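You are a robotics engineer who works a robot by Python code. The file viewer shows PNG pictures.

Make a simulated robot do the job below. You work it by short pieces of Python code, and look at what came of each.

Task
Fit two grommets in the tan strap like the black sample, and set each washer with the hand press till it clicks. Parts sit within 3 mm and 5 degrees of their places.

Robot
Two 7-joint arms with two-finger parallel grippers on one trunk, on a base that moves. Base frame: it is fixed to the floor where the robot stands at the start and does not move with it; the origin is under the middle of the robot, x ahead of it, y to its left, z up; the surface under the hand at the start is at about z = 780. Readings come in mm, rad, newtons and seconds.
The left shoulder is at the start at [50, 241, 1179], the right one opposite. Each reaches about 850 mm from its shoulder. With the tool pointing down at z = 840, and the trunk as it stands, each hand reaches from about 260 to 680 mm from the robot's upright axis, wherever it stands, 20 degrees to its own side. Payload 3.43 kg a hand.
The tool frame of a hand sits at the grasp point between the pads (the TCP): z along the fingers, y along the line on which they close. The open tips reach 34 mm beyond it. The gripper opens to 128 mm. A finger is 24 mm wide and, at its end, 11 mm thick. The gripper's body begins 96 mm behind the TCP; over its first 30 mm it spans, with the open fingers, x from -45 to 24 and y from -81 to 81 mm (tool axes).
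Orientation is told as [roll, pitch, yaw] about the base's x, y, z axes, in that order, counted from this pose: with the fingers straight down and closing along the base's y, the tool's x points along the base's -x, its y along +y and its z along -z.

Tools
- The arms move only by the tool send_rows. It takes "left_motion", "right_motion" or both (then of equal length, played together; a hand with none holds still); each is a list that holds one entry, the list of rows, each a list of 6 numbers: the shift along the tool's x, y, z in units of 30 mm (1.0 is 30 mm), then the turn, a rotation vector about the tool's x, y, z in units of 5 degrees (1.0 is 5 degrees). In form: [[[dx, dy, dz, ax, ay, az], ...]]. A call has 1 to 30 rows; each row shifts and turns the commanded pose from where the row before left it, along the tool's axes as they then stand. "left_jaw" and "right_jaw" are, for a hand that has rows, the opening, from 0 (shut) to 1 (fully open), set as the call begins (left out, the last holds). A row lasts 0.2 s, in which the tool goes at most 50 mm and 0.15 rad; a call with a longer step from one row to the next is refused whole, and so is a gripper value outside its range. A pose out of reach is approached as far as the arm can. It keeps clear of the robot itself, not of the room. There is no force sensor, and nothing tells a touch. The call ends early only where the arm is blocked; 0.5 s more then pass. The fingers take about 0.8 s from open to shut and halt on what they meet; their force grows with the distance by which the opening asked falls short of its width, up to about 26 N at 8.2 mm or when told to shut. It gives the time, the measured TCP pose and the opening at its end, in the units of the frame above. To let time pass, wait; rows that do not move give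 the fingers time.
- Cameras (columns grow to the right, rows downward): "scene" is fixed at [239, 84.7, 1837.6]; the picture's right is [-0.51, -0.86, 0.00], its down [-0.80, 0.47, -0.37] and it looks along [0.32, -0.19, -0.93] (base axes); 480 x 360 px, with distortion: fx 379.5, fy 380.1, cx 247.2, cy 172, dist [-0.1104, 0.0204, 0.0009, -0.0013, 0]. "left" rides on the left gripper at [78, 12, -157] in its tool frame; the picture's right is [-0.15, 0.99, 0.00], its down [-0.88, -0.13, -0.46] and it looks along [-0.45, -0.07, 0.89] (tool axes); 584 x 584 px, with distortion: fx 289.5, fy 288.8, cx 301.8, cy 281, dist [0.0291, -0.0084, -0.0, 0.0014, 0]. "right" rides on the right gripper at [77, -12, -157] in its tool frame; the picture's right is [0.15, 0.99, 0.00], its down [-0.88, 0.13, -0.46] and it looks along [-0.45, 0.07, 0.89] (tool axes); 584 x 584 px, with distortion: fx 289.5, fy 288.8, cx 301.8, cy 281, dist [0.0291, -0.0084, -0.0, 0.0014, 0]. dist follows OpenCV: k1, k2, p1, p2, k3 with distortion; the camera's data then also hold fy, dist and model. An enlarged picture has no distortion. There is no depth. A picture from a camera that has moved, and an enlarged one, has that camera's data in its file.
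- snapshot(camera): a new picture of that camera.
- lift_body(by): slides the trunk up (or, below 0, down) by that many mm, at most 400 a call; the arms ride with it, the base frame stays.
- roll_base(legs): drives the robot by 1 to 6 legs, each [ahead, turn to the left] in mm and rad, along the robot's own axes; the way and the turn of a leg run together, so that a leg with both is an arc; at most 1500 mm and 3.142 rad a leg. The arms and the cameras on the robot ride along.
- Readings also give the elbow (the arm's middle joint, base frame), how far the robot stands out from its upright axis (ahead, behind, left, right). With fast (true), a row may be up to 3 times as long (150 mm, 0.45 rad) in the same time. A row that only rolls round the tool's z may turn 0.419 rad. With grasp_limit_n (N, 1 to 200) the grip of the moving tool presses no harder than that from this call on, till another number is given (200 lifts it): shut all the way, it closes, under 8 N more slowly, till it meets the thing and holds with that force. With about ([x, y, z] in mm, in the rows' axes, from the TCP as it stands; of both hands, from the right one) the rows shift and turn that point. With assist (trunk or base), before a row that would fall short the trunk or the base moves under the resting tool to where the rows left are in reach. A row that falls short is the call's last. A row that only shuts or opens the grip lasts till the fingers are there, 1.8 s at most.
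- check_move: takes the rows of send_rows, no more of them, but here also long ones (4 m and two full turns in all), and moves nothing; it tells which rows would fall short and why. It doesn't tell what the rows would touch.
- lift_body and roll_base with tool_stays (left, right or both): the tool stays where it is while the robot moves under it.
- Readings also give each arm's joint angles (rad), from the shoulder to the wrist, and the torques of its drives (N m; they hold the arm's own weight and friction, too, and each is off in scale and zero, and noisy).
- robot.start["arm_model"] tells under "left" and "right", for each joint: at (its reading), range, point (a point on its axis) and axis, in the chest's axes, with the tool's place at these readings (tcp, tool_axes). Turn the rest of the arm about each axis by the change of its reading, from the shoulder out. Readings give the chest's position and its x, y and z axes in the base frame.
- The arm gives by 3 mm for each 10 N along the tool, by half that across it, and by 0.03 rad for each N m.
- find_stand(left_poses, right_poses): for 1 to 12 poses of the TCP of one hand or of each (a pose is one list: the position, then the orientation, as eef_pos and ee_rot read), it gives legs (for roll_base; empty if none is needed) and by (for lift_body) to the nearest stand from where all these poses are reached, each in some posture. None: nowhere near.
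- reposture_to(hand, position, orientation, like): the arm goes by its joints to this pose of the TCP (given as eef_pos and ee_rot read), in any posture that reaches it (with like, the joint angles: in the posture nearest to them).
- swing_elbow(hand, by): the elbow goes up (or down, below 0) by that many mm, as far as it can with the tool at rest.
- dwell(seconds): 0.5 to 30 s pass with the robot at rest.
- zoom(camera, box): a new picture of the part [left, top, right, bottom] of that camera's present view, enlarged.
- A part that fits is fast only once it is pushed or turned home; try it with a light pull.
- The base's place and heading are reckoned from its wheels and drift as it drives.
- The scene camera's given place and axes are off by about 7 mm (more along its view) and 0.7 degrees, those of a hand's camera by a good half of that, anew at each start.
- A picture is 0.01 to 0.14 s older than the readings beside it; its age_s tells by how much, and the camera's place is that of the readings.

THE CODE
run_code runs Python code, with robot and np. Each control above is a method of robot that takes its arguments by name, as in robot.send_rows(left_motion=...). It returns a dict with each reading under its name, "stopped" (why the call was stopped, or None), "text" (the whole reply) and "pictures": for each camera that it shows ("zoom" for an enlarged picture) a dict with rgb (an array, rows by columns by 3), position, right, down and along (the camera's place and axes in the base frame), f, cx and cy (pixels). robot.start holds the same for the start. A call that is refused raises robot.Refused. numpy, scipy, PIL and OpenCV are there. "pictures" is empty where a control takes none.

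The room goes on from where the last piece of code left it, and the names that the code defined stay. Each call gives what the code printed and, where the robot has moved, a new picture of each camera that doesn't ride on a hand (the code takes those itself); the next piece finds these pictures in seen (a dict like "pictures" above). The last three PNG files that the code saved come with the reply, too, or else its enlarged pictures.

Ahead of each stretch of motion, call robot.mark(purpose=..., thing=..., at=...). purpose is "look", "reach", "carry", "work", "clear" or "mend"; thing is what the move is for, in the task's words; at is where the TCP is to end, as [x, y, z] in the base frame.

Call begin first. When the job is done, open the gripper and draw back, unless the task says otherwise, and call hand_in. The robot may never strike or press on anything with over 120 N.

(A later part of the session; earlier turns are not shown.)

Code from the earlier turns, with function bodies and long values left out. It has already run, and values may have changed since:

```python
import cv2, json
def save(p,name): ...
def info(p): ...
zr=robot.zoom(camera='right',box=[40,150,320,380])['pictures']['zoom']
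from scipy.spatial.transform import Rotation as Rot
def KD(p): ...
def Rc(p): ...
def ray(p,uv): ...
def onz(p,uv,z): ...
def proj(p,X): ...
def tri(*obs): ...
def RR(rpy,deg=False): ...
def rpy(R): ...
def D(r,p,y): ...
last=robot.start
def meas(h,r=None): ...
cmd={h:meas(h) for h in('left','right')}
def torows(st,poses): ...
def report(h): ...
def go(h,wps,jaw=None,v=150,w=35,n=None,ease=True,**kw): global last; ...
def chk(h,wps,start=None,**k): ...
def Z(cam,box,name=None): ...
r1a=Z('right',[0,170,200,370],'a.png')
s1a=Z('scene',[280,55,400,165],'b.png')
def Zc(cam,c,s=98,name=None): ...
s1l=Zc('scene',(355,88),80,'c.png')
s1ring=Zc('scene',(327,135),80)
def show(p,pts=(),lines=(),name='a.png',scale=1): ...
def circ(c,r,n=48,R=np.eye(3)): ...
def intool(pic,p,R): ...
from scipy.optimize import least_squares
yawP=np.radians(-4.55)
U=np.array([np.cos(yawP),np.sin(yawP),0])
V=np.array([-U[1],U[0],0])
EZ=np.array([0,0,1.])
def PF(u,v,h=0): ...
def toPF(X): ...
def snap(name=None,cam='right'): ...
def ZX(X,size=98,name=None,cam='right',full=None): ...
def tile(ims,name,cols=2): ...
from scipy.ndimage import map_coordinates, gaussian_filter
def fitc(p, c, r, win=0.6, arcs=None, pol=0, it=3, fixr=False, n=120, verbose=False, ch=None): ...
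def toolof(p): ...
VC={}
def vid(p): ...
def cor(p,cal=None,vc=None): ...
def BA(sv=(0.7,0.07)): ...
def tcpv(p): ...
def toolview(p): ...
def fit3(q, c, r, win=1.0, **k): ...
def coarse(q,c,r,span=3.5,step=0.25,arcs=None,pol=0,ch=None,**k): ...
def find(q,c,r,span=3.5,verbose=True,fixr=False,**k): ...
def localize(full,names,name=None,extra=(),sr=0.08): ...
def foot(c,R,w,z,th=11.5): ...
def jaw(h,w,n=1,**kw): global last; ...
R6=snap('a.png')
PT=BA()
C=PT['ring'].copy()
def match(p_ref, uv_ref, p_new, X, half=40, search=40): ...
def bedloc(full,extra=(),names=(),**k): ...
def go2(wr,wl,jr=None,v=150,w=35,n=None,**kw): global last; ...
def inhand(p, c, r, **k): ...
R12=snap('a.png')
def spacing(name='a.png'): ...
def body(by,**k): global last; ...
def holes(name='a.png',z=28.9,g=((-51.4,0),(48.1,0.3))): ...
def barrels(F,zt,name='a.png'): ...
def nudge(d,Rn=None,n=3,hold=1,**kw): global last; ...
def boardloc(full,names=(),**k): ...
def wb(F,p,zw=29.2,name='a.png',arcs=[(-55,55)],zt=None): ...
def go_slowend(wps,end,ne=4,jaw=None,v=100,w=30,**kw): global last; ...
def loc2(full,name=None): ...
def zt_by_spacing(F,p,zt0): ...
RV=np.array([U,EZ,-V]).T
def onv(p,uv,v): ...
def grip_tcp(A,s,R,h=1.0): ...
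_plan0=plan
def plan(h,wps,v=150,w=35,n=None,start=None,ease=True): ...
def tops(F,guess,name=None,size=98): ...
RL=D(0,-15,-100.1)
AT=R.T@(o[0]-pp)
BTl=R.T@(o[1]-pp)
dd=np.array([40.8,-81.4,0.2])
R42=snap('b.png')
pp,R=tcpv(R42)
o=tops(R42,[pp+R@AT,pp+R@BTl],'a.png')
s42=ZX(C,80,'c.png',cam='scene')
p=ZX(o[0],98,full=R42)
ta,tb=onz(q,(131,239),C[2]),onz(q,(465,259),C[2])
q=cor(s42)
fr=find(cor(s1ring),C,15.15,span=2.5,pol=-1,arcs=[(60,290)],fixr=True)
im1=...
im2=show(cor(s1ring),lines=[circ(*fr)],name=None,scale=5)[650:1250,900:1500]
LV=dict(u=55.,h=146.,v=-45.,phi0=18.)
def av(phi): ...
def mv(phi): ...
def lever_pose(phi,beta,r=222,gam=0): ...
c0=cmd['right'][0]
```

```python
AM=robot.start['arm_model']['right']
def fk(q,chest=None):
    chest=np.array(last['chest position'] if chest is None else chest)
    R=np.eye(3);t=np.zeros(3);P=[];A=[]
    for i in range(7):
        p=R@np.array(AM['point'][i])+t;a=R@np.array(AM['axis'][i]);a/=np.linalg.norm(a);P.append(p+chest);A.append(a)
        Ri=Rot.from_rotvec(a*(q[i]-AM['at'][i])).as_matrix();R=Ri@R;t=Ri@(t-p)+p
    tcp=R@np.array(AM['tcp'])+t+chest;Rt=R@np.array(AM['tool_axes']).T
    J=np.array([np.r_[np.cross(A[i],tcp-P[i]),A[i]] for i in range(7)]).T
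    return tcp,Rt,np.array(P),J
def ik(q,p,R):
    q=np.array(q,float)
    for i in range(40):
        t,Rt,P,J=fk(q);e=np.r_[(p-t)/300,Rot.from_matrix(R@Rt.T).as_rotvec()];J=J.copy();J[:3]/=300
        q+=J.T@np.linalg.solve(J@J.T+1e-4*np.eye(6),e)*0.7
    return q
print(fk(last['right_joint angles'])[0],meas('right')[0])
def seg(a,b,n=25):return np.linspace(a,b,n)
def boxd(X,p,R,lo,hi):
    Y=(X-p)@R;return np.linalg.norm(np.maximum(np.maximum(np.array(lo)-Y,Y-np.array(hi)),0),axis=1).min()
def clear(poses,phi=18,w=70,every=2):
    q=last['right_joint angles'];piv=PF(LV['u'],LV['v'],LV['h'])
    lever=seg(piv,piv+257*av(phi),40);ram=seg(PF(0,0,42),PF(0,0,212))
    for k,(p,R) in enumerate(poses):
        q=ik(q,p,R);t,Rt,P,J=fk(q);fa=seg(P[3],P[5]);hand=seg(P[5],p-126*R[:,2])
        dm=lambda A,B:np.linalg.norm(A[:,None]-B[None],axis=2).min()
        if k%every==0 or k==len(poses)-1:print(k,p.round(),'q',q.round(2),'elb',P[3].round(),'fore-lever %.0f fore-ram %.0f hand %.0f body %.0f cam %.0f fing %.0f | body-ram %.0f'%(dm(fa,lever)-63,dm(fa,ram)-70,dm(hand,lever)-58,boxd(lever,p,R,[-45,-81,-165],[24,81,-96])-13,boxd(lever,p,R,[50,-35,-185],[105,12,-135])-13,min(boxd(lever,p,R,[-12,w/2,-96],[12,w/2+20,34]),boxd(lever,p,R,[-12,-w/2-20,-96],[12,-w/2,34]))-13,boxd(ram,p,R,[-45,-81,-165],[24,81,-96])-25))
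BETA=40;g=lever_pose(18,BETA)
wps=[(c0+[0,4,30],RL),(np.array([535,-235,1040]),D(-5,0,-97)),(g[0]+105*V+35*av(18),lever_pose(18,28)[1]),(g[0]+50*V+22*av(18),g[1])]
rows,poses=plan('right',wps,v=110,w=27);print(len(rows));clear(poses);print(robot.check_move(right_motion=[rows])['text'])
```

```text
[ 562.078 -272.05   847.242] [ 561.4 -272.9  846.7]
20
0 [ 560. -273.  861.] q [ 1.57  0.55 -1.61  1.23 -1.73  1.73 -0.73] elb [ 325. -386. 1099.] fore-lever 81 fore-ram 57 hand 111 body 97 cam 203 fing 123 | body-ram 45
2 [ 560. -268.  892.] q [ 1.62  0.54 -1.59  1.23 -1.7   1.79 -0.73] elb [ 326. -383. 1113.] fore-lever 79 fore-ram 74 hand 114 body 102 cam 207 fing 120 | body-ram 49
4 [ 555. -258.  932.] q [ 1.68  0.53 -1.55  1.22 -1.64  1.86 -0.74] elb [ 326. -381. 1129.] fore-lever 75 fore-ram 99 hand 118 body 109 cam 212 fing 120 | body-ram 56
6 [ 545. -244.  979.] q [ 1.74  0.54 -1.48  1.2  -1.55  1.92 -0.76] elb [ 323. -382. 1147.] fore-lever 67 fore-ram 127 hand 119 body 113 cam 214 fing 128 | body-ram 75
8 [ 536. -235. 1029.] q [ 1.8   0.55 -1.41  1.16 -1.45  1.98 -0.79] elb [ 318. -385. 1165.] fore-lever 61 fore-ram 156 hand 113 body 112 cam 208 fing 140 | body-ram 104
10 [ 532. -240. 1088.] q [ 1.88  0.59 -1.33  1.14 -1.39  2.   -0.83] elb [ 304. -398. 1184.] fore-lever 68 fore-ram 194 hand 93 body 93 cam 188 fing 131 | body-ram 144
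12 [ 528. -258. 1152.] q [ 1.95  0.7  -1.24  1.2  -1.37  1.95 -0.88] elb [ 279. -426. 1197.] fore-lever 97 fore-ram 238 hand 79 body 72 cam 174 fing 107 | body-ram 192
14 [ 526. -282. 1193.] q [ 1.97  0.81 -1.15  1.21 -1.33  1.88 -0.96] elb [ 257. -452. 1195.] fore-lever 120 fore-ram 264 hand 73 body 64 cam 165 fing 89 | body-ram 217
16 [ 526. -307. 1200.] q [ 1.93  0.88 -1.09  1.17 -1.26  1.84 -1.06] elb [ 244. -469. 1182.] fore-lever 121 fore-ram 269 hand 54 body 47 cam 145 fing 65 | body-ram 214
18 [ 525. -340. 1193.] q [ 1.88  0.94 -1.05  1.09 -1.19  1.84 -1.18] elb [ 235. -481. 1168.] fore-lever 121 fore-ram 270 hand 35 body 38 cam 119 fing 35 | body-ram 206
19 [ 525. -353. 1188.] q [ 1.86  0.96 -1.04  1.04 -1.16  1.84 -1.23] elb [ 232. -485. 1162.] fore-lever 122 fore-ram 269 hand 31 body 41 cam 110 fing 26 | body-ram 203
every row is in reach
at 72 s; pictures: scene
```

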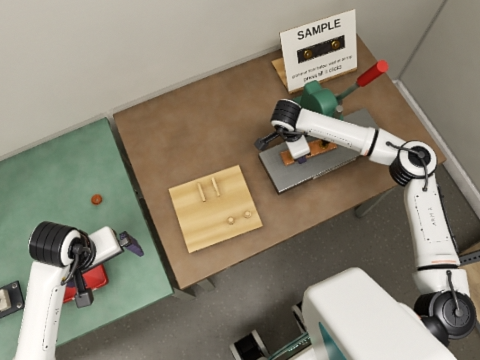

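```python
wps=[(c0+[0,4,30],RL),(np.array([532,-232,1040]),lever_pose(10,8)[1]),(g[0]+112*V+35*av(18),lever_pose(18,30)[1]),(g[0]+58*V+24*av(18),g[1])]
rows,poses=plan('right',wps,v=110,w=27);clear(poses,every=3);print(robot.check_move(right_motion=[rows])['text'])
robot.mark(purpose='clear',thing='tan strap',at=list(c0))
jaw('right',70)
robot.mark(purpose='reach',thing='hand press lever',at=list(g[0]))
go('right',wps,v=110,w=27)
R43=snap('a.png');s43=ZX(C,80,'b.png',cam='scene')
```

```text
0 [ 560. -273.  861.] q [ 1.57  0.55 -1.61  1.23 -1.73  1.73 -0.73] elb [ 325. -386. 1099.] fore-lever 81 fore-ram 57 hand 111 body 97 cam 203 fing 123 | body-ram 45
3 [ 558. -263.  911.] q [ 1.65  0.56 -1.57  1.26 -1.68  1.8  -0.72] elb [ 323. -388. 1120.] fore-lever 77 fore-ram 86 hand 115 body 105 cam 208 fing 119 | body-ram 51
6 [ 543. -243.  977.] q [ 1.73  0.67 -1.45  1.43 -1.58  1.79 -0.7 ] elb [ 302. -418. 1140.] fore-lever 67 fore-ram 133 hand 113 body 108 cam 206 fing 133 | body-ram 69
9 [ 531. -233. 1054.] q [ 1.79  0.78 -1.3   1.51 -1.46  1.75 -0.74] elb [ 277. -445. 1155.] fore-lever 69 fore-ram 185 hand 88 body 86 cam 181 fing 130 | body-ram 114
12 [ 528. -253. 1150.] q [ 1.91  0.81 -1.19  1.37 -1.35  1.8  -0.86] elb [ 262. -453. 1180.] fore-lever 99 fore-ram 241 hand 72 body 67 cam 167 fing 102 | body-ram 183
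15 [ 527. -287. 1200.] q [ 1.94  0.85 -1.11  1.21 -1.27  1.83 -1.  ] elb [ 250. -462. 1186.] fore-lever 120 fore-ram 266 hand 65 body 56 cam 158 fing 83 | body-ram 215
18 [ 526. -332. 1195.] q [ 1.88  0.94 -1.06  1.1  -1.18  1.83 -1.16] elb [ 236. -480. 1168.] fore-lever 119 fore-ram 268 hand 36 body 35 cam 121 fing 40 | body-ram 205
19 [ 525. -345. 1190.] q [ 1.86  0.96 -1.04  1.06 -1.15  1.83 -1.21] elb [ 233. -484. 1163.] fore-lever 120 fore-ram 268 hand 31 body 37 cam 112 fing 30 | body-ram 202
every row is in reach
right t 72.9 pos [ 561.3 -272.8  846.6] rpy [  -0.229  -14.782 -100.21 ] err [ 0.946  1.251 -2.409] [ 0.253  0.18  -0.169] grip 70.4 stopped None
   q [1.552, 0.543, -1.616, 1.215, -1.737, 1.71, -0.728] tau [14.31, 0.49, 6.09, 0.17, -0.1, 0.36, -0.04] elbow [327.3, -384.2, 1090.7] chest [0.7, 0.3, 1098.5]
right t 77.3 pos [ 525.9 -343.6 1188.2] rpy [ 22.976  37.93  -79.641] err [ 0.441  1.624 -1.923] [0.239 0.05  0.378] grip 70.4 stopped None
   q [1.861, 0.951, -1.044, 1.058, -1.148, 1.833, -1.21] tau [11.13, -2.32, 4.92, 1.22, 0.51, -0.38, -0.07] elbow [233.7, -484.1, 1158.7] chest [0.8, -1.6, 1096.0]
at 77 s; pictures: scene, a.png, b.png
```

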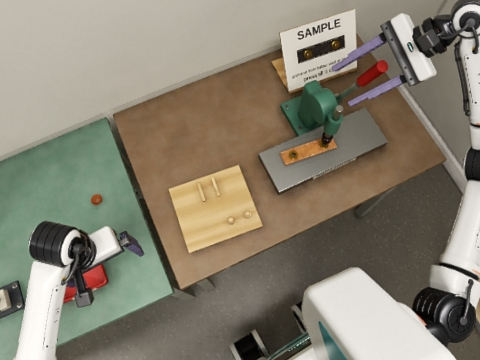

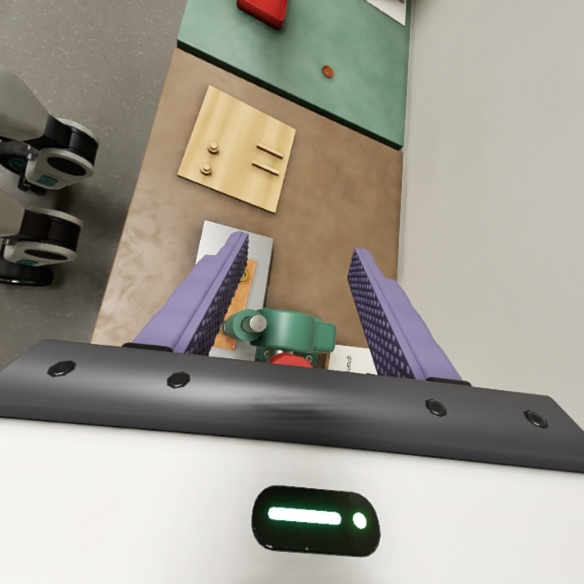

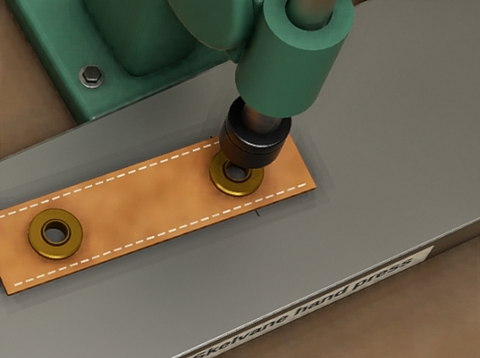

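```python
def lever_lines(phi,L=257,rh=13,LVv=None):
    l=LVv or LV;piv=PF(l['u'],l['v'],l['h']);Rl=np.array([mv(phi),np.cross(av(phi),mv(phi)),av(phi)]).T
    return [circ(piv+L*av(phi),rh,R=Rl),circ(piv+(L-103)*av(phi),rh,R=Rl),np.array([piv,piv+L*av(phi)])]
r43=Z('right',[215,260,345,390]);r43['cam']='right'
s43l=Z('scene',[315,50,395,110]);s43l['cam']='scene'
hub=[circ(PF(55,v,146),48,R=RV) for v in(25,-25)]
show(cor(r43),lines=lever_lines(18)+hub+[circ(PF(0,0,212),9)],name='a.png',scale=1.5);show(cor(s43l),lines=lever_lines(18)+hub,name='b.png',scale=2)
```

```text
at 77 s; pictures: a.png, b.png
```

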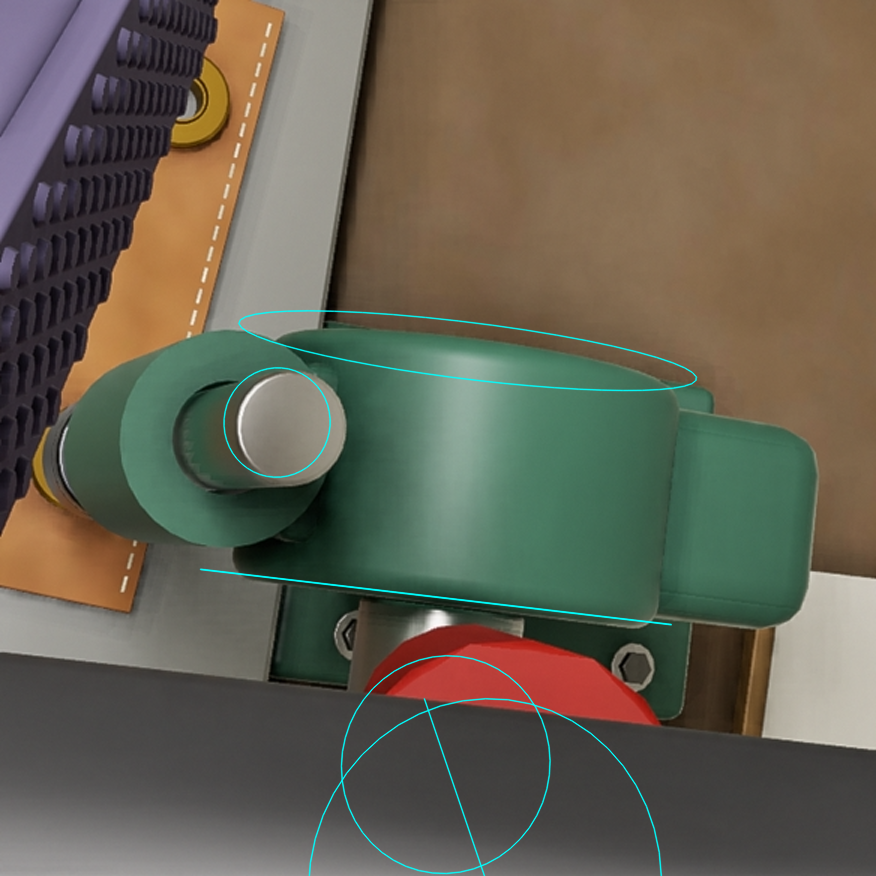

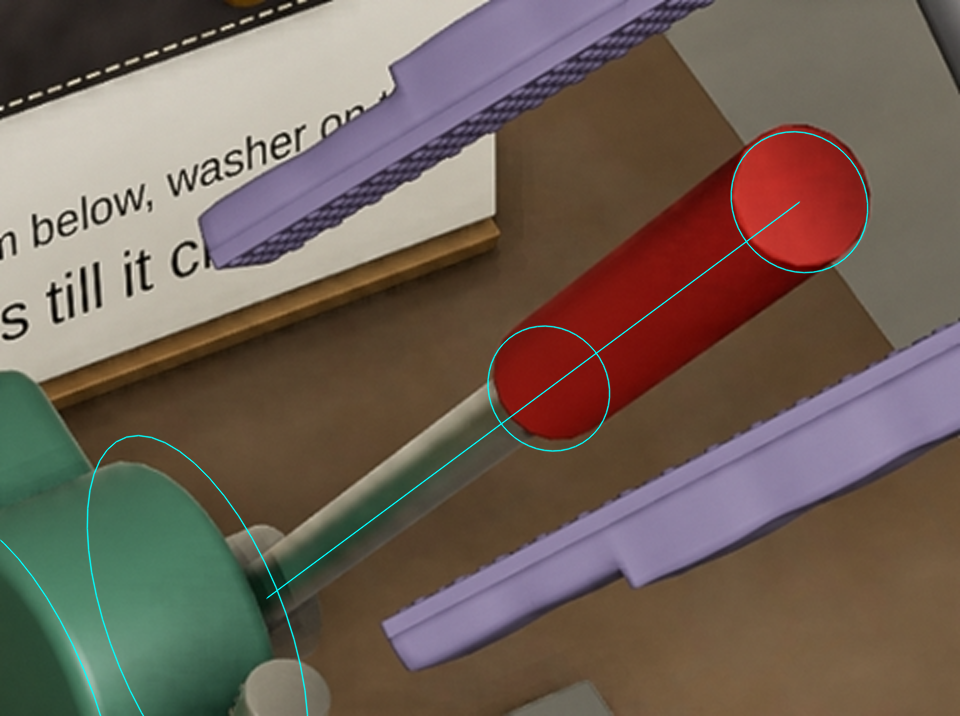

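```python
VC.pop(vid(R43),None)
a1=ZX((PT['b2']+PT['bedBL'])/2,120,full=R43);a2=ZX((PT['b1']+PT['bedFL'])/2,120,full=R43)
tile([show(cor(a),pts=[PT[k] for k in('b1','b2','bedFL','bedBL')],name=None) for a in(a1,a2)],'a.png')
E=(np.array([(385,693),(440,662),(497,641),(550,645),(598,659),(630,690),(659,724)])+.5)/1.5-.5
def fit_top():
    q=cor(r43);qs=cor(s43l)
    def res(x):
        X=PF(*x[:3]);a=av(18);r=[]
        for uv in E:
            o,d=ray(q,uv);P=o+d*((X-o)@a)/(d@a);r.append(np.linalg.norm(P-X)-12.8)
        o,d=ray(qs,((802+.5)/2-.5,(195+.5)/2-.5));r+=list(np.cross(X-o,d))
        return np.array(r)
    s=least_squares(res,[-24,-42,395]);print('top',s.x,s.fun);return s.x
top=fit_top()
o,d=ray(cor(r43),(440/1.5,610/1.5))
for h in(140,150,160):print('pivot',toPF(o+d*(C[2]+h-o[2])/d[2]))
print(onv(s1l,(134,251),top[1]))
```

```text
top [-26.739 -40.337 398.718] [-0.182 -0.501  0.     0.069  0.441  0.074  0.169  0.138  0.611 -0.407]
pivot [ 58.238 -27.626 140.   ]
pivot [ 54.689 -27.565 150.   ]
pivot [ 51.139 -27.504 160.   ]
[ 50.982 -40.337 155.866]
at 77 s; pictures: a.png
```

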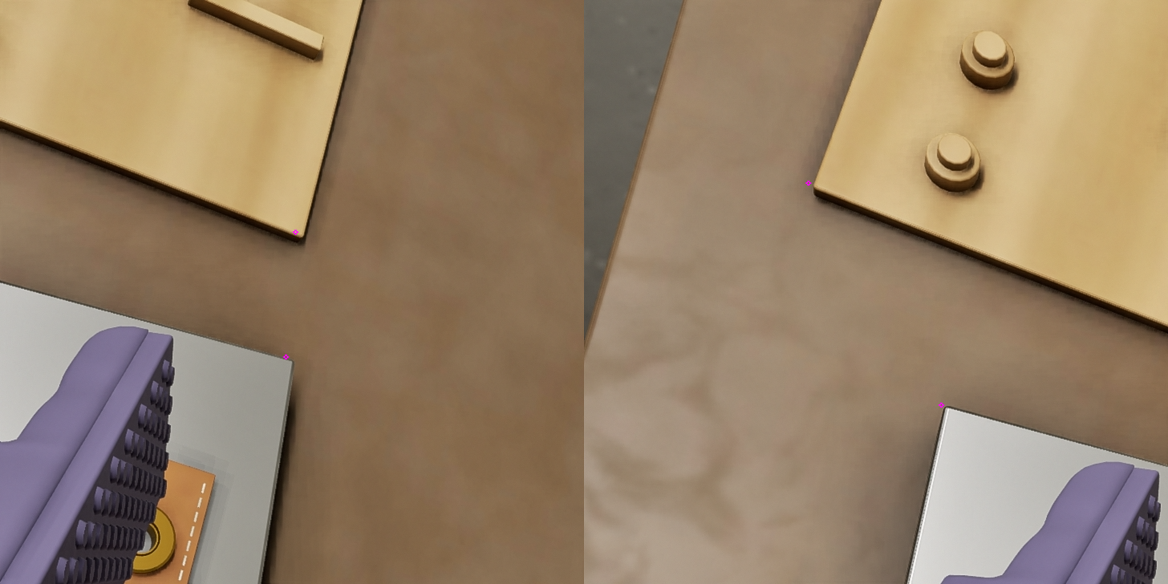

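```python
LV.update(u=51.,h=155.,v=-40.5,phi0=17.7)
hub=[circ(PF(51,v,155),47,R=RV) for v in(23,-23)]
tile([show(cor(r1a),lines=hub,name=None),show(cor(zr),lines=hub,name=None),show(cor(s1a),lines=hub,name=None)],'c.png')
LOFF=np.array([0.3,1.2,-1.8])
def lp(phi,r=222): p,R=lever_pose(phi,BETA,r);return p-LOFF,R
go('right',[lp(17.7)],v=55)
R44=snap('a.png');pp,R=tcpv(R44);r44=ZX(pp,170,full=R44);show(cor(r44),lines=lever_lines(17.7,256,12.8),name='b.png')
```

```text
right t 78.9 pos [ 526.2 -398.6 1177.8] rpy [ 23.033  37.643 -79.813] err [ 0.777  1.514 -0.654] [-0.058 -0.344  0.171] grip 70.4 stopped None
   q [1.871, 0.972, -1.066, 0.894, -1.182, 1.902, -1.384] tau [11.14, -2.95, 4.25, 1.58, 0.54, -0.26, -0.1] elbow [229.6, -484.0, 1165.8] chest [-0.7, 0.9, 1100.3]
at 79 s; pictures: scene, c.png, a.png, b.png
```

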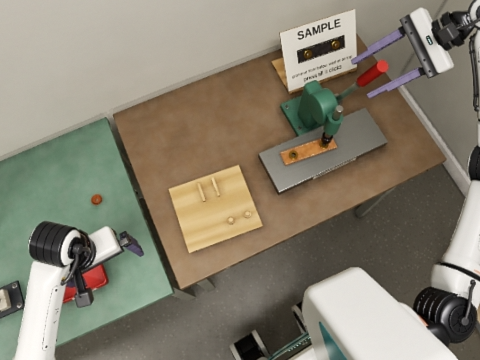

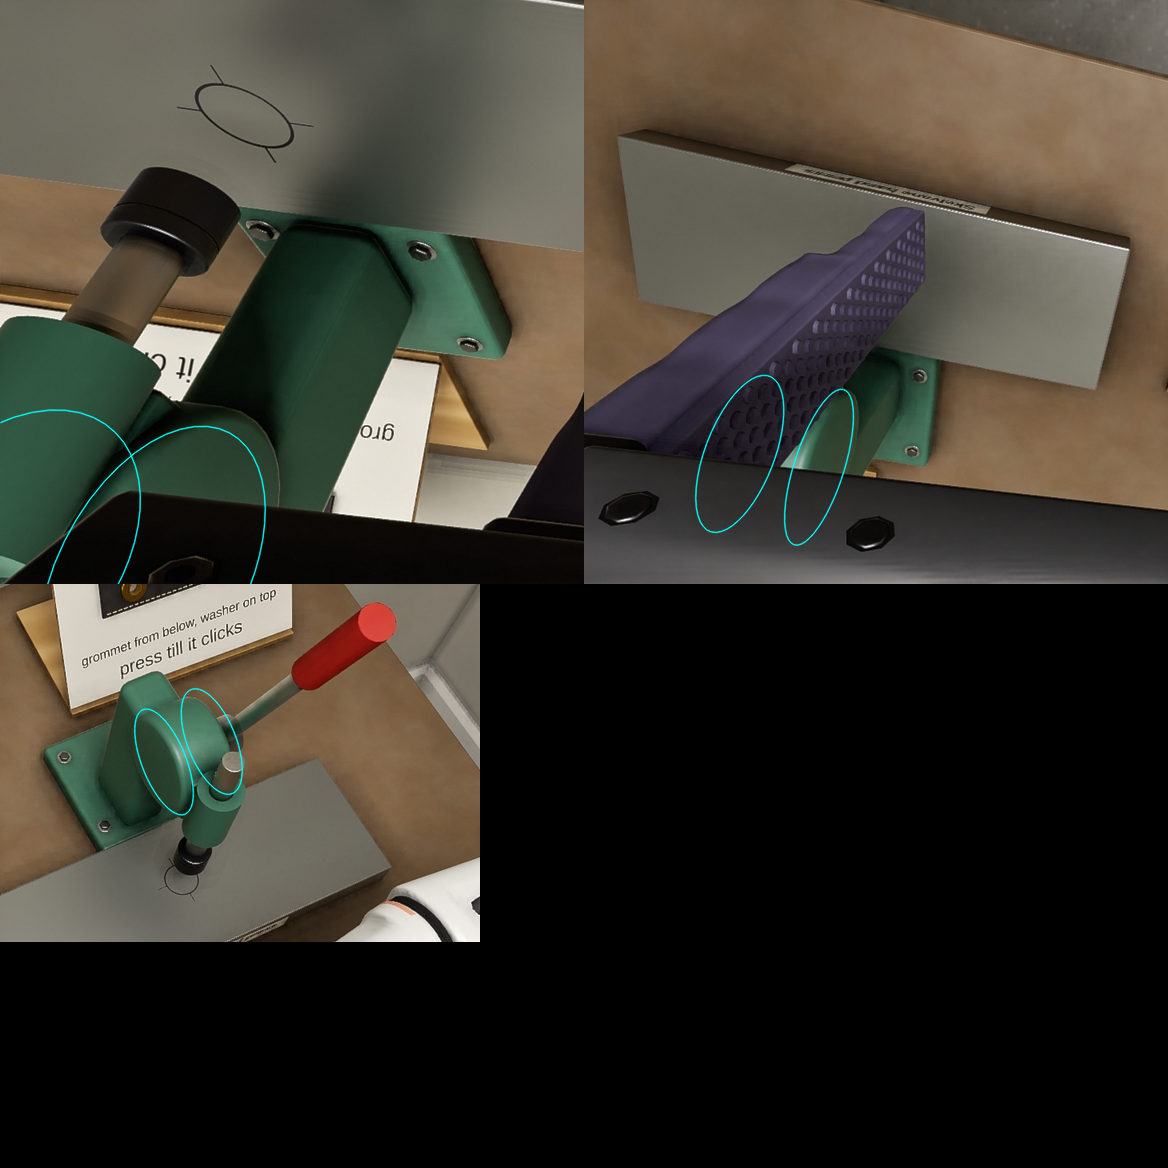

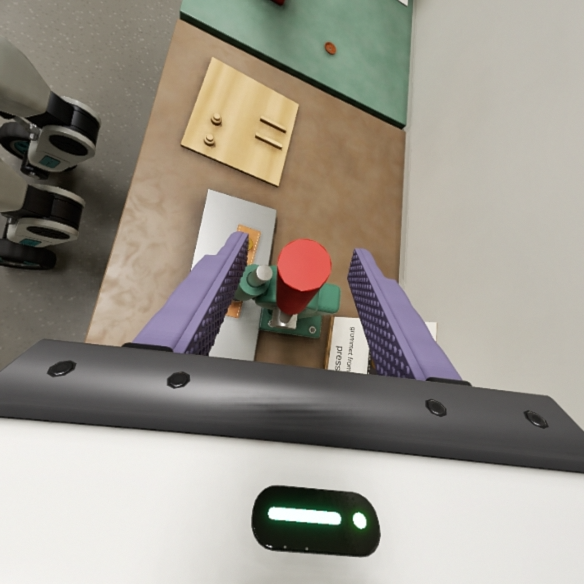

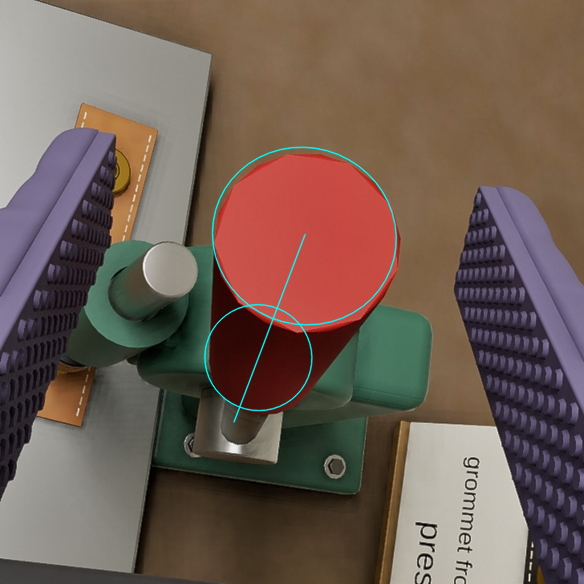

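```python
LV.update(u=52.,h=150.);RGRIP=227.
def lp(phi,r=None): p,R=lever_pose(phi,BETA,r or RGRIP);return p-LOFF,R
print(lp(17.6)[0]-cmd['right'][0])
jaw('right',23,grasp_limit_n=200)
PHI=17.6
def swing(to,w=18,n=None,ease=True,hold=0):
    global last,PHI
    n=n or int(max(2,np.ceil(abs(to-PHI)/w/0.2)));u=np.arange(1,n+1)/n;s=(0.5*u+0.25*(1-np.cos(np.pi*u))) if ease else u
    poses=[lp(PHI+(to-PHI)*x) for x in s];rows=torows(cmd['right'],poses)
    last=robot.send_rows(right_motion=[rows+[[0]*6]*hold]);cmd['right']=poses[-1];PHI=to;report('right')
    if last['stopped']:print(last['text'])
    p,R=meas('right');x=toPF(p);print('phi cmd',to,'meas %.1f r %.1f v %.1f'%(np.degrees(np.arctan2(LV['u']-x[0],x[2]-LV['h'])),np.hypot(LV['u']-x[0],x[2]-LV['h']),x[1]),'lag along m %.1f'%((cmd['right'][0]+LOFF-p)@mv(to)))
robot.mark(purpose='work',thing='hand press lever',at=list(lever_pose(64,BETA,RGRIP)[0]))
swing(48)
R45=snap('a.png');r45=ZX(C+[0,0,20],98,'b.png',full=R45);s45=ZX(C+[0,0,100],110,'c.png',cam='scene')
```

```text
[-0.142  0.011 -0.117]
right t 80.3 pos [ 526.  -398.6 1177.6] rpy [ 22.918  38.044 -80.042] err [ 0.577  1.514 -0.854] [ 0.321 -0.186  0.011] grip 26.3 stopped None
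   q [1.868, 0.977, -1.065, 0.902, -1.178, 1.897, -1.377] tau [10.27, -2.75, 4.64, 1.74, 0.57, -0.09, 0.14] elbow [229.2, -487.9, 1163.0] chest [-0.6, 0.8, 1100.3]
right t 82.4 pos [ 427.5 -390.1 1112. ] rpy [ 54.775  25.84  -62.567] err [ 1.96   2.066 -1.856] [0.064 0.672 0.309] grip 26.3 stopped None
   q [1.506, 1.758, -1.061, 1.857, -0.827, 1.147, -1.677] tau [3.07, 1.33, 6.59, -1.65, -0.07, -0.67, -0.19] elbow [9.0, -548.1, 1107.4] chest [-1.1, 0.2, 1096.6]
phi cmd 48 meas 47.7 r 225.8 v -39.5 lag along m 1.0
at 82 s; pictures: scene, a.png, b.png, c.png
```

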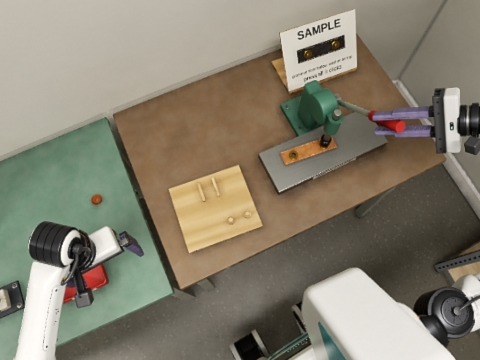

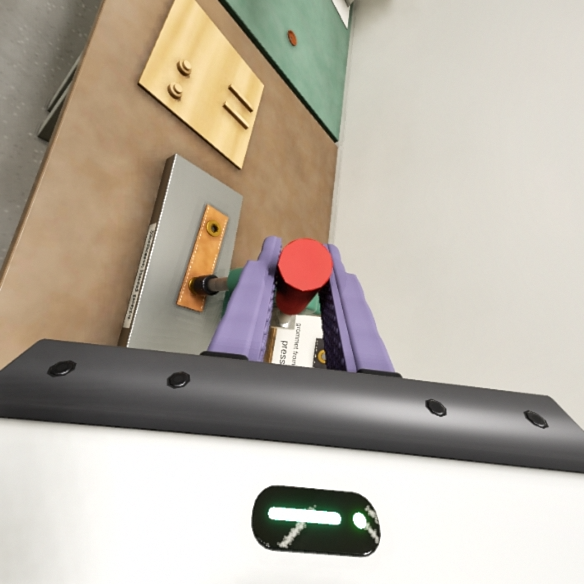

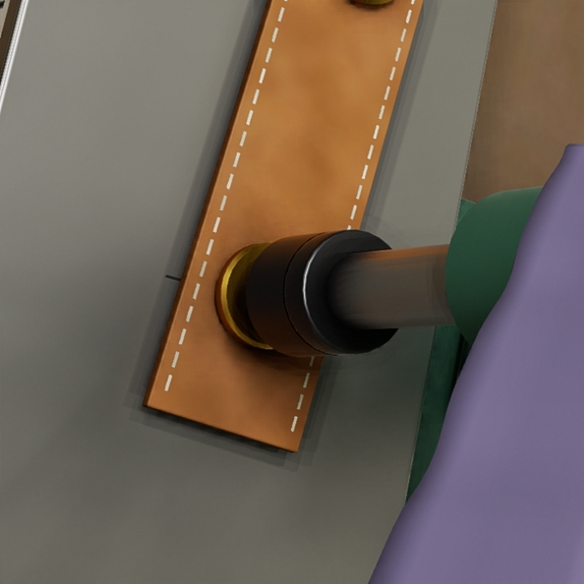

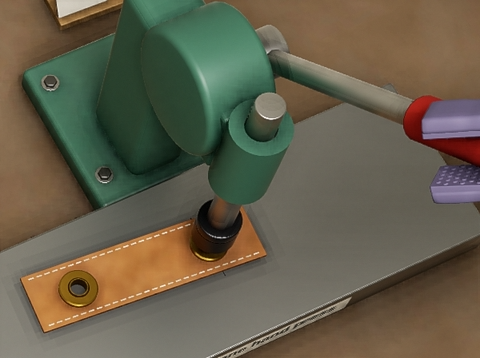

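```python
print('shelf',tri((cor(R6),(53,143)),(cor(R12),(27,160))),tri((cor(R6),(53,143)),(cor(seen['scene']|{'cam':'scene'}),(436,265))))
def die_h(p,name=None,g=18):
    # heights relative to the washer on the ring, by the die's seam line and the front tick
    q=cor(p);ls=[circ(C+[0,0,h],r) for h,r in((g,16),(g+13,16),(7.5,13.9))]+[np.array([C-25*U,C-17*U])]
    return show(q,lines=ls,name=name,scale=2)
die_h(r45,'a.png')
```

```text
shelf (array([ -29.403, -812.429,   22.734]), array([6.945, 6.945])) (array([ -24.763, -822.159,   16.947]), array([4.575, 4.575]))
at 82 s; pictures: a.png
```

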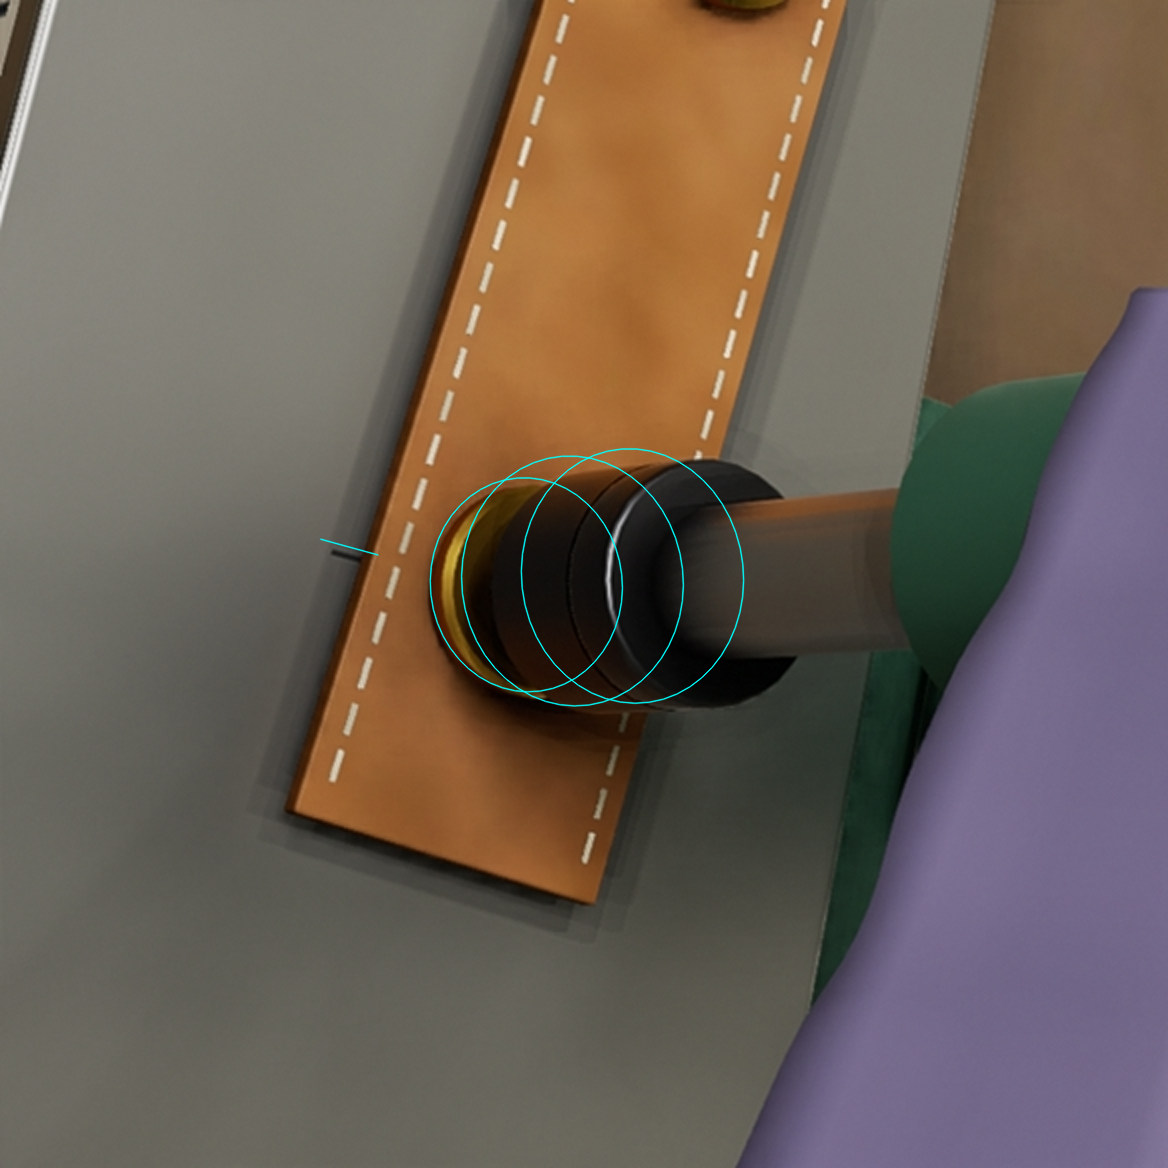

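```python
def force_est(r=None):
    r=r or last;t,R,P,J=fk(r['right_joint angles'],r['chest position']);J=J.copy();J[:3]/=1000;return J,np.array(r['right_joint torques'])
HIST=[]
def look_press(name='a.png'):
    F=snap();a=ZX(C+[0,0,15],98,full=F);s=ZX(C+[0,0,60],80,cam='scene');h=ZX(tcpv(F)[0],110,full=F)
    HIST.append((PHI,dict(last),a,s,h));tile([a,h,s],name);return a,s
print(robot.check_move(right_motion=[torows(cmd['right'],[lp(f) for f in np.arange(52,81,4)])])['text'])
swing(64,w=14)
a,s=look_press()
```

```text
every row is in reach
right t 84.3 pos [ 391.  -388.2 1060.3] rpy [ 69.041  16.96  -57.468] err [ 0.681  1.163 -1.174] [0.257 0.7   0.195] grip 26.3 stopped None
   q [1.609, 2.059, -1.438, 2.112, -0.621, 0.792, -2.197] tau [-0.89, -0.03, 6.4, -1.58, 0.03, -0.96, -0.27] elbow [-75.5, -522.1, 1096.5] chest [-1.4, 0.3, 1096.8]
phi cmd 64 meas 63.8 r 226.9 v -40.5 lag along m 0.7
at 84 s; pictures: scene, a.png
```

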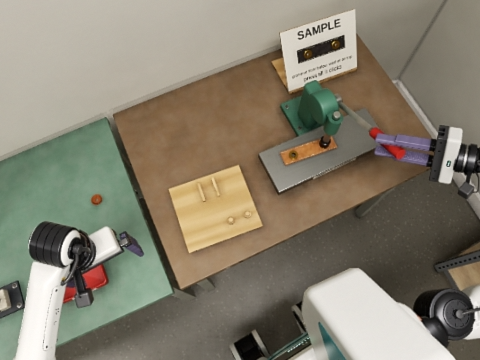

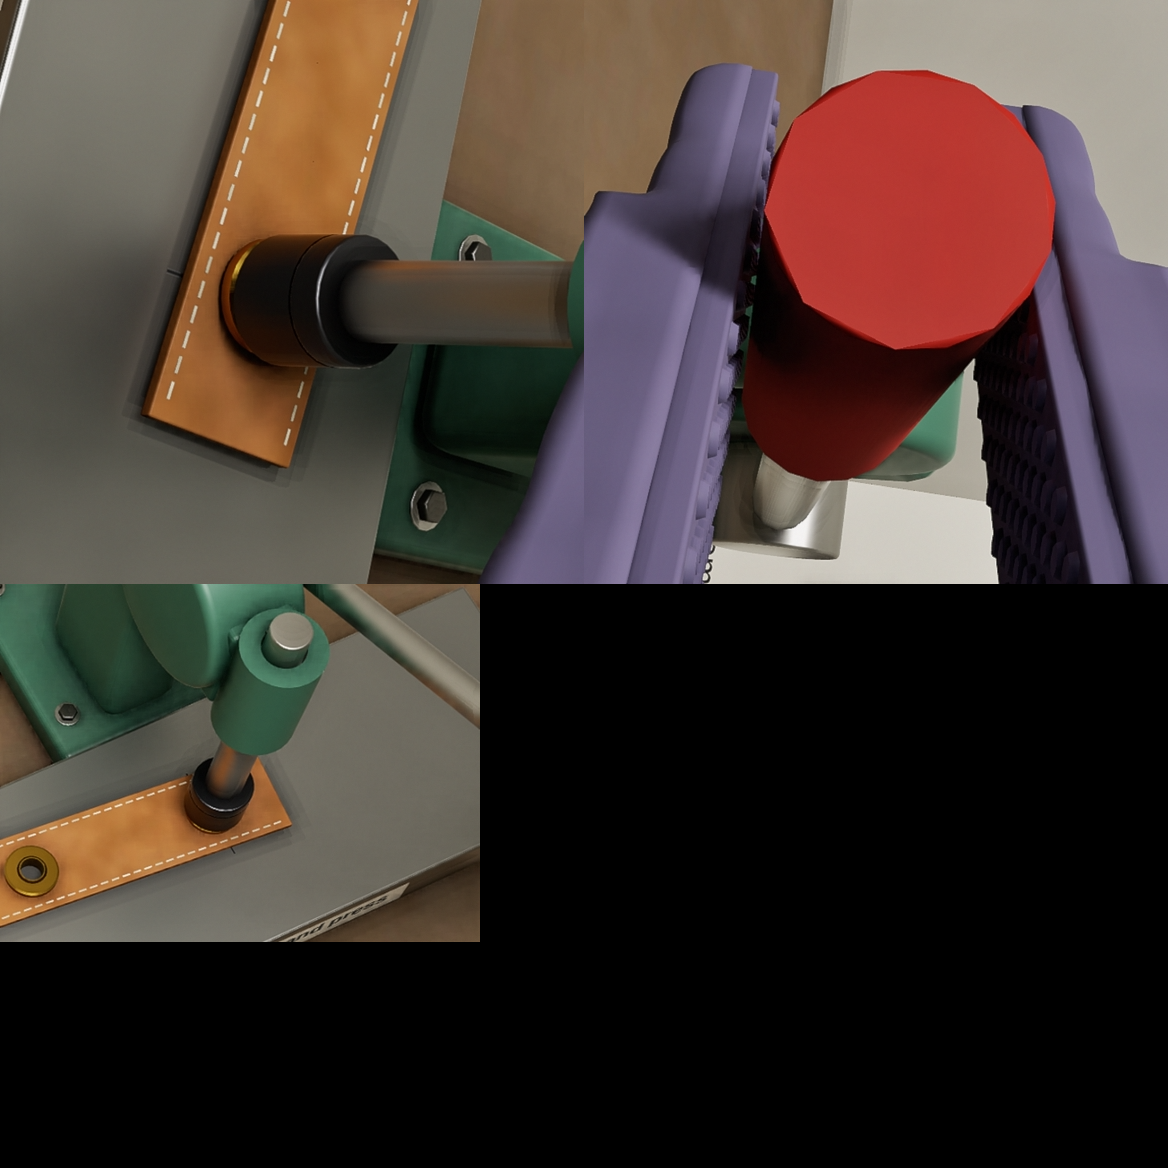

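```python
base=dict(last)
def load():
    J,t=force_est();t0=np.array(base['right_joint torques']);col=J[:3].T@mv(PHI);W=1/np.array([.5,.5,.3,.3,.08,.08,.05])
    F=((col*W)@((t-t0)*W))/((col*W)@(col*W));print('push along the stroke about %.1f N'%F,'col',col.round(2),'dtau',(t-t0).round(2));return F
swing(67,n=3);load();a,s=look_press()
```

```text
right t 85.3 pos [ 387.  -387.3 1050.3] rpy [ 71.505  15.126 -56.952] err [ 1.594  1.672 -0.359] [0.232 0.707 0.039] grip 26.9 stopped None
   q [1.653, 2.1, -1.527, 2.142, -0.592, 0.749, -2.309] tau [-1.3, 0.27, 6.73, -0.76, 0.2, -0.81, -0.25] elbow [-87.0, -520.6, 1088.2] chest [-1.5, 0.3, 1096.8]
phi cmd 67 meas 66.5 r 226.4 v -39.9 lag along m 1.8
push along the stroke about 0.2 N col [-0.33  0.06 -0.35  0.09 -0.11  0.17 -0.  ] dtau [-0.41  0.3   0.33  0.82  0.17  0.15  0.02]
at 85 s; pictures: scene, a.png
```

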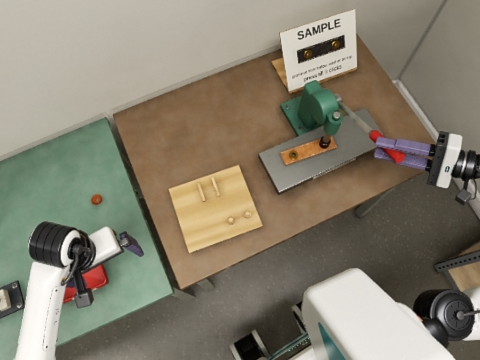

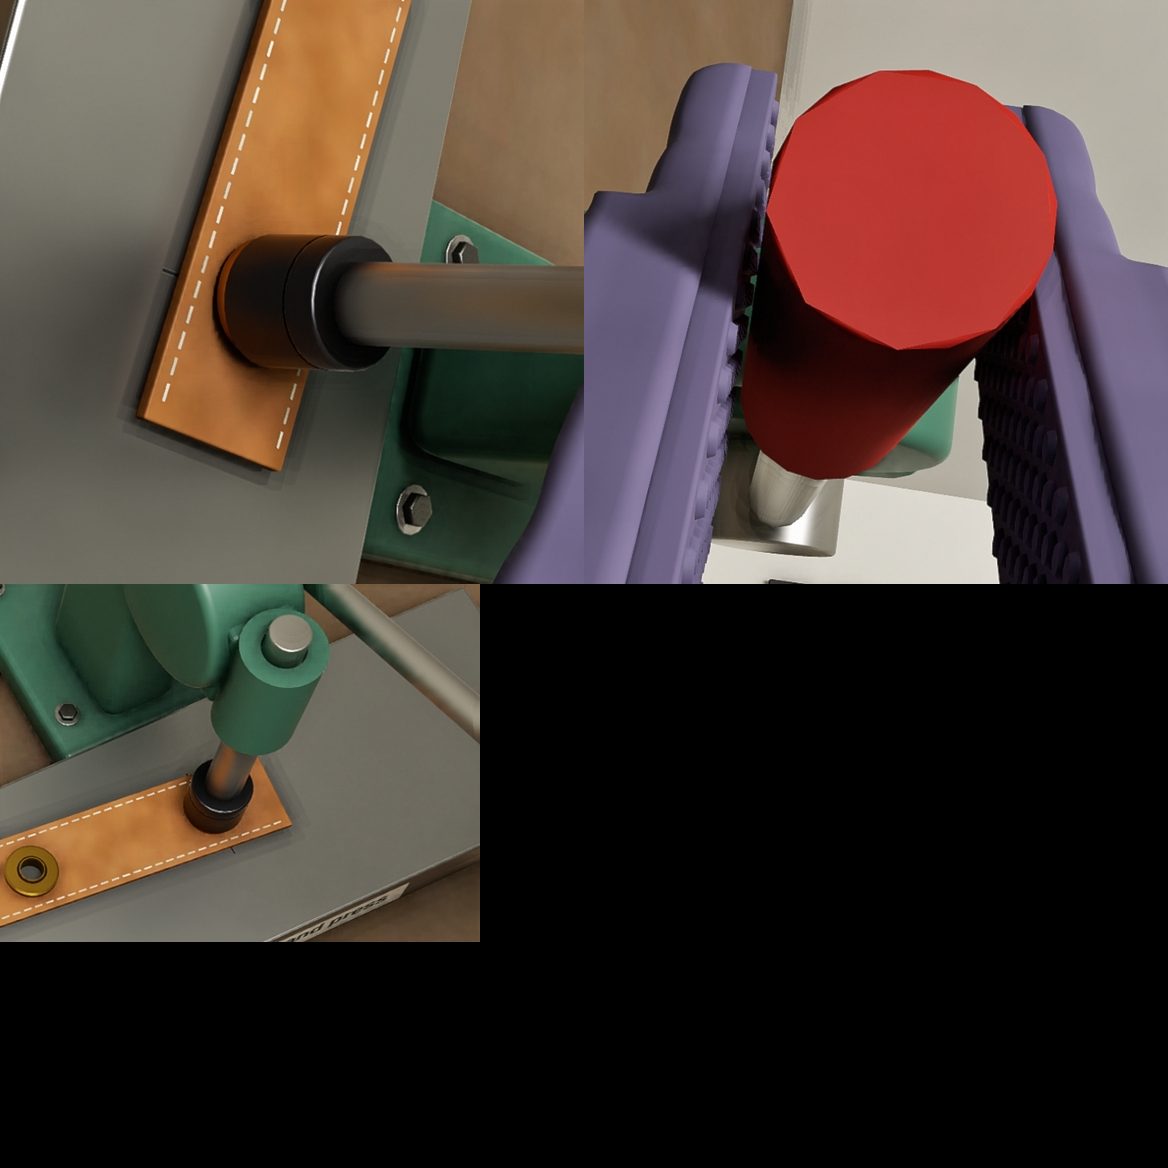

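```python
def look_press(name='a.png'):
    F=snap();a=ZX(C+[0,0,15],98,full=F);s=ZX(C+[0,0,60],80,cam='scene');h=ZX(tcpv(F)[0],110,full=F)
    HIST.append((PHI,dict(last),a,s,h));big=cv2.resize(np.asarray(a['rgb'])[180:430,140:420],(654,584),interpolation=cv2.INTER_CUBIC);big=np.clip(255*(big/255.)**0.65,0,255)
    tile([big,h],name);return a,s
swing(69,n=3);load();a,s=look_press()
```

```text
right t 86.5 pos [ 383.7 -387.3 1042.1] rpy [ 72.938  13.866 -56.666] err [ 1.252  1.436 -1.213] [ 0.095  0.85  -0.031] grip 26.6 stopped None
   q [1.681, 2.121, -1.587, 2.155, -0.578, 0.726, -2.381] tau [-2.06, -0.46, 5.58, -0.41, -0.1, -0.85, -0.25] elbow [-94.4, -517.8, 1081.4] chest [-0.1, 0.4, 1096.5]
phi cmd 69 meas 68.8 r 226.3 v -40.2 lag along m 0.9
push along the stroke about 1.3 N col [-0.33  0.06 -0.35  0.07 -0.11  0.16 -0.  ] dtau [-1.17 -0.43 -0.82  1.17 -0.13  0.11  0.02]
at 87 s; pictures: scene, a.png
```

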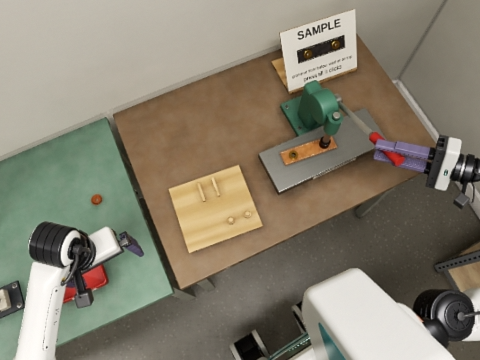

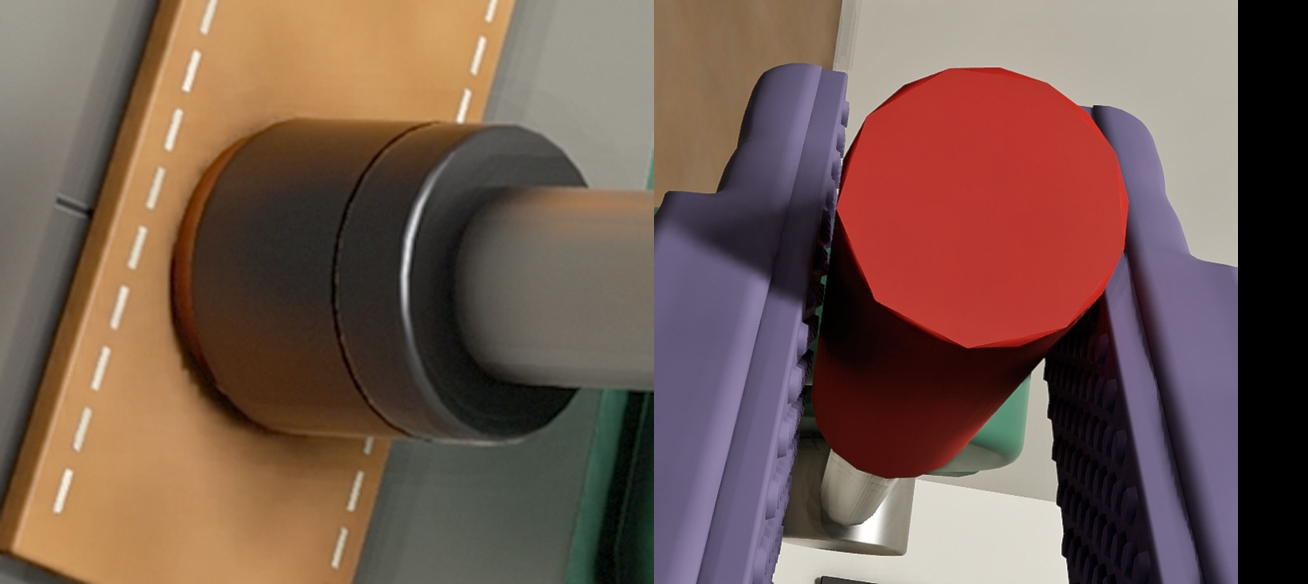

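```python
swing(71,n=3);load();a,s=look_press()
```

```text
right t 87.4 pos [ 381.7 -385.9 1040.5] rpy [ 74.886  12.777 -56.608] err [1.954 2.621 4.633] [ 0.398  0.661 -0.413] grip 27.4 stopped None
   q [1.712, 2.142, -1.637, 2.166, -0.557, 0.703, -2.443] tau [-5.7, 0.15, 1.41, 0.49, -1.3, 1.56, -0.43] elbow [-98.8, -512.7, 1074.1] chest [-0.2, 1.3, 1095.8]
phi cmd 71 meas 69.3 r 227.7 v -39.0 lag along m 6.6
push along the stroke about 14.7 N col [-0.33  0.06 -0.35  0.05 -0.12  0.15 -0.  ] dtau [-4.81  0.18 -4.99  2.07 -1.33  2.52 -0.16]
at 87 s; pictures: scene, a.png
```

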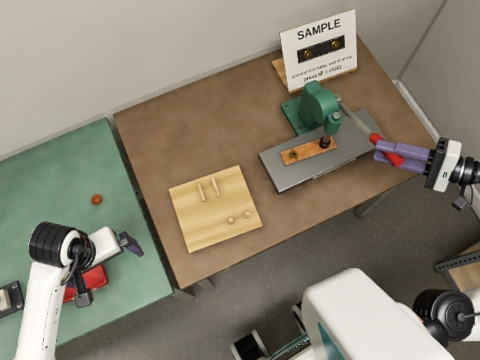

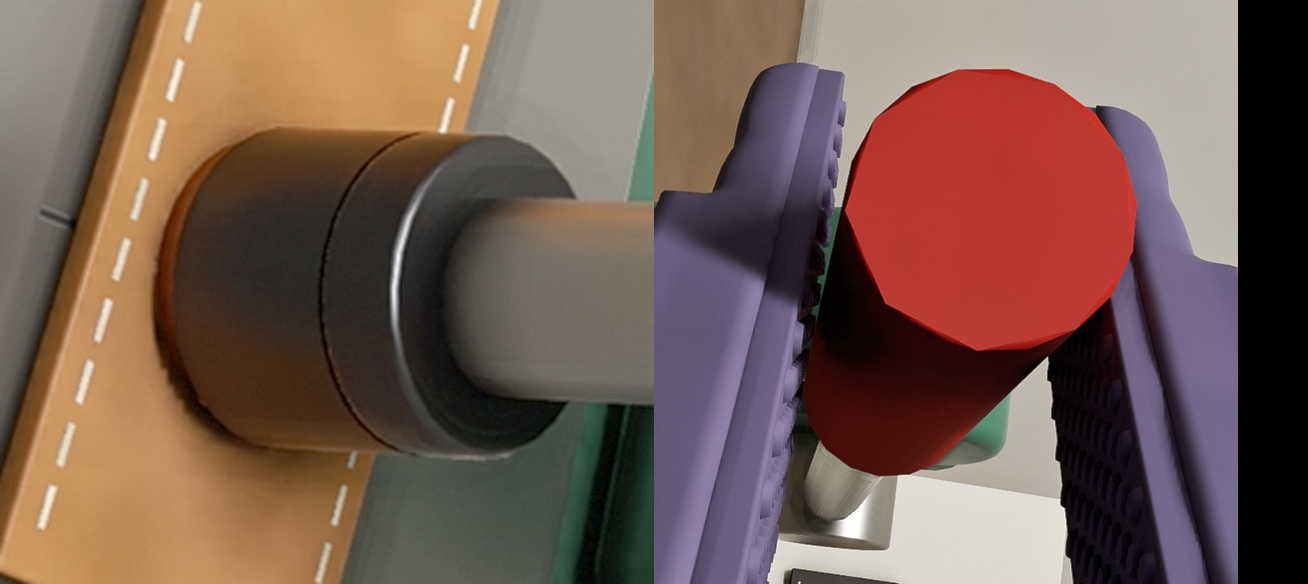

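```python
def side(p,size=24,res=24,u0=-14.):
    # rectify onto the upright plane through the front of the washer
    q=cor(p);v=np.arange(size,-size,-1/res);h=np.arange(30,-12,-1/res);VV,HHh=np.meshgrid(v,h)
    X=C+u0*U+VV[...,None]*V+HHh[...,None]*EZ;uv=proj(q,X.reshape(-1,3)).reshape(*VV.shape,2).astype(np.float32)
    im=cv2.remap(np.asarray(p['rgb']).astype(np.uint8),uv[...,0],uv[...,1],cv2.INTER_CUBIC);return np.clip(255*(im/255.)**0.65,0,255).astype(np.uint8)
ims=[side(h[2],res=10) for h in HIST];tile(ims,'a.png',cols=len(ims) if len(ims)<4 else 2)
for h,im in zip(HIST,ims):
    pr=im[:,235:255].astype(float).mean(1);g=np.linalg.norm(np.gradient(gaussian_filter(pr,(1,0)),axis=0),axis=1)
    from scipy.signal import find_peaks
    k,_=find_peaks(g,height=2.0);print(h[0],np.round(30-k/10,1))
```

```text
64 [ 28.3  27.8  12.4  11.8  11.   10.2   7.9   7.1   2.4   1.5  -1.4  -2.2  -4.5  -5.2  -5.7  -6.3  -7.6 -10.2]
67 [27.4 26.9 26.4 11.  10.6 10.   9.2  8.8  8.3  7.5  6.   3.6  2.7 -0.2 -0.9 -3.3 -4.5 -8.2]
69 [24.7 24.2  8.7  8.3  7.7  6.9  6.3  2.4  1.6 -0.9 -1.6 -2.8 -4.  -4.9 -5.6 -6.5 -9.1]
71 [24.7 24.2 23.7  8.3  7.8  7.3  6.5  6.   5.   2.7  2.  -0.8 -1.4 -3.8 -4.7 -8.  -8.8]
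at 87 s; pictures: a.png
```

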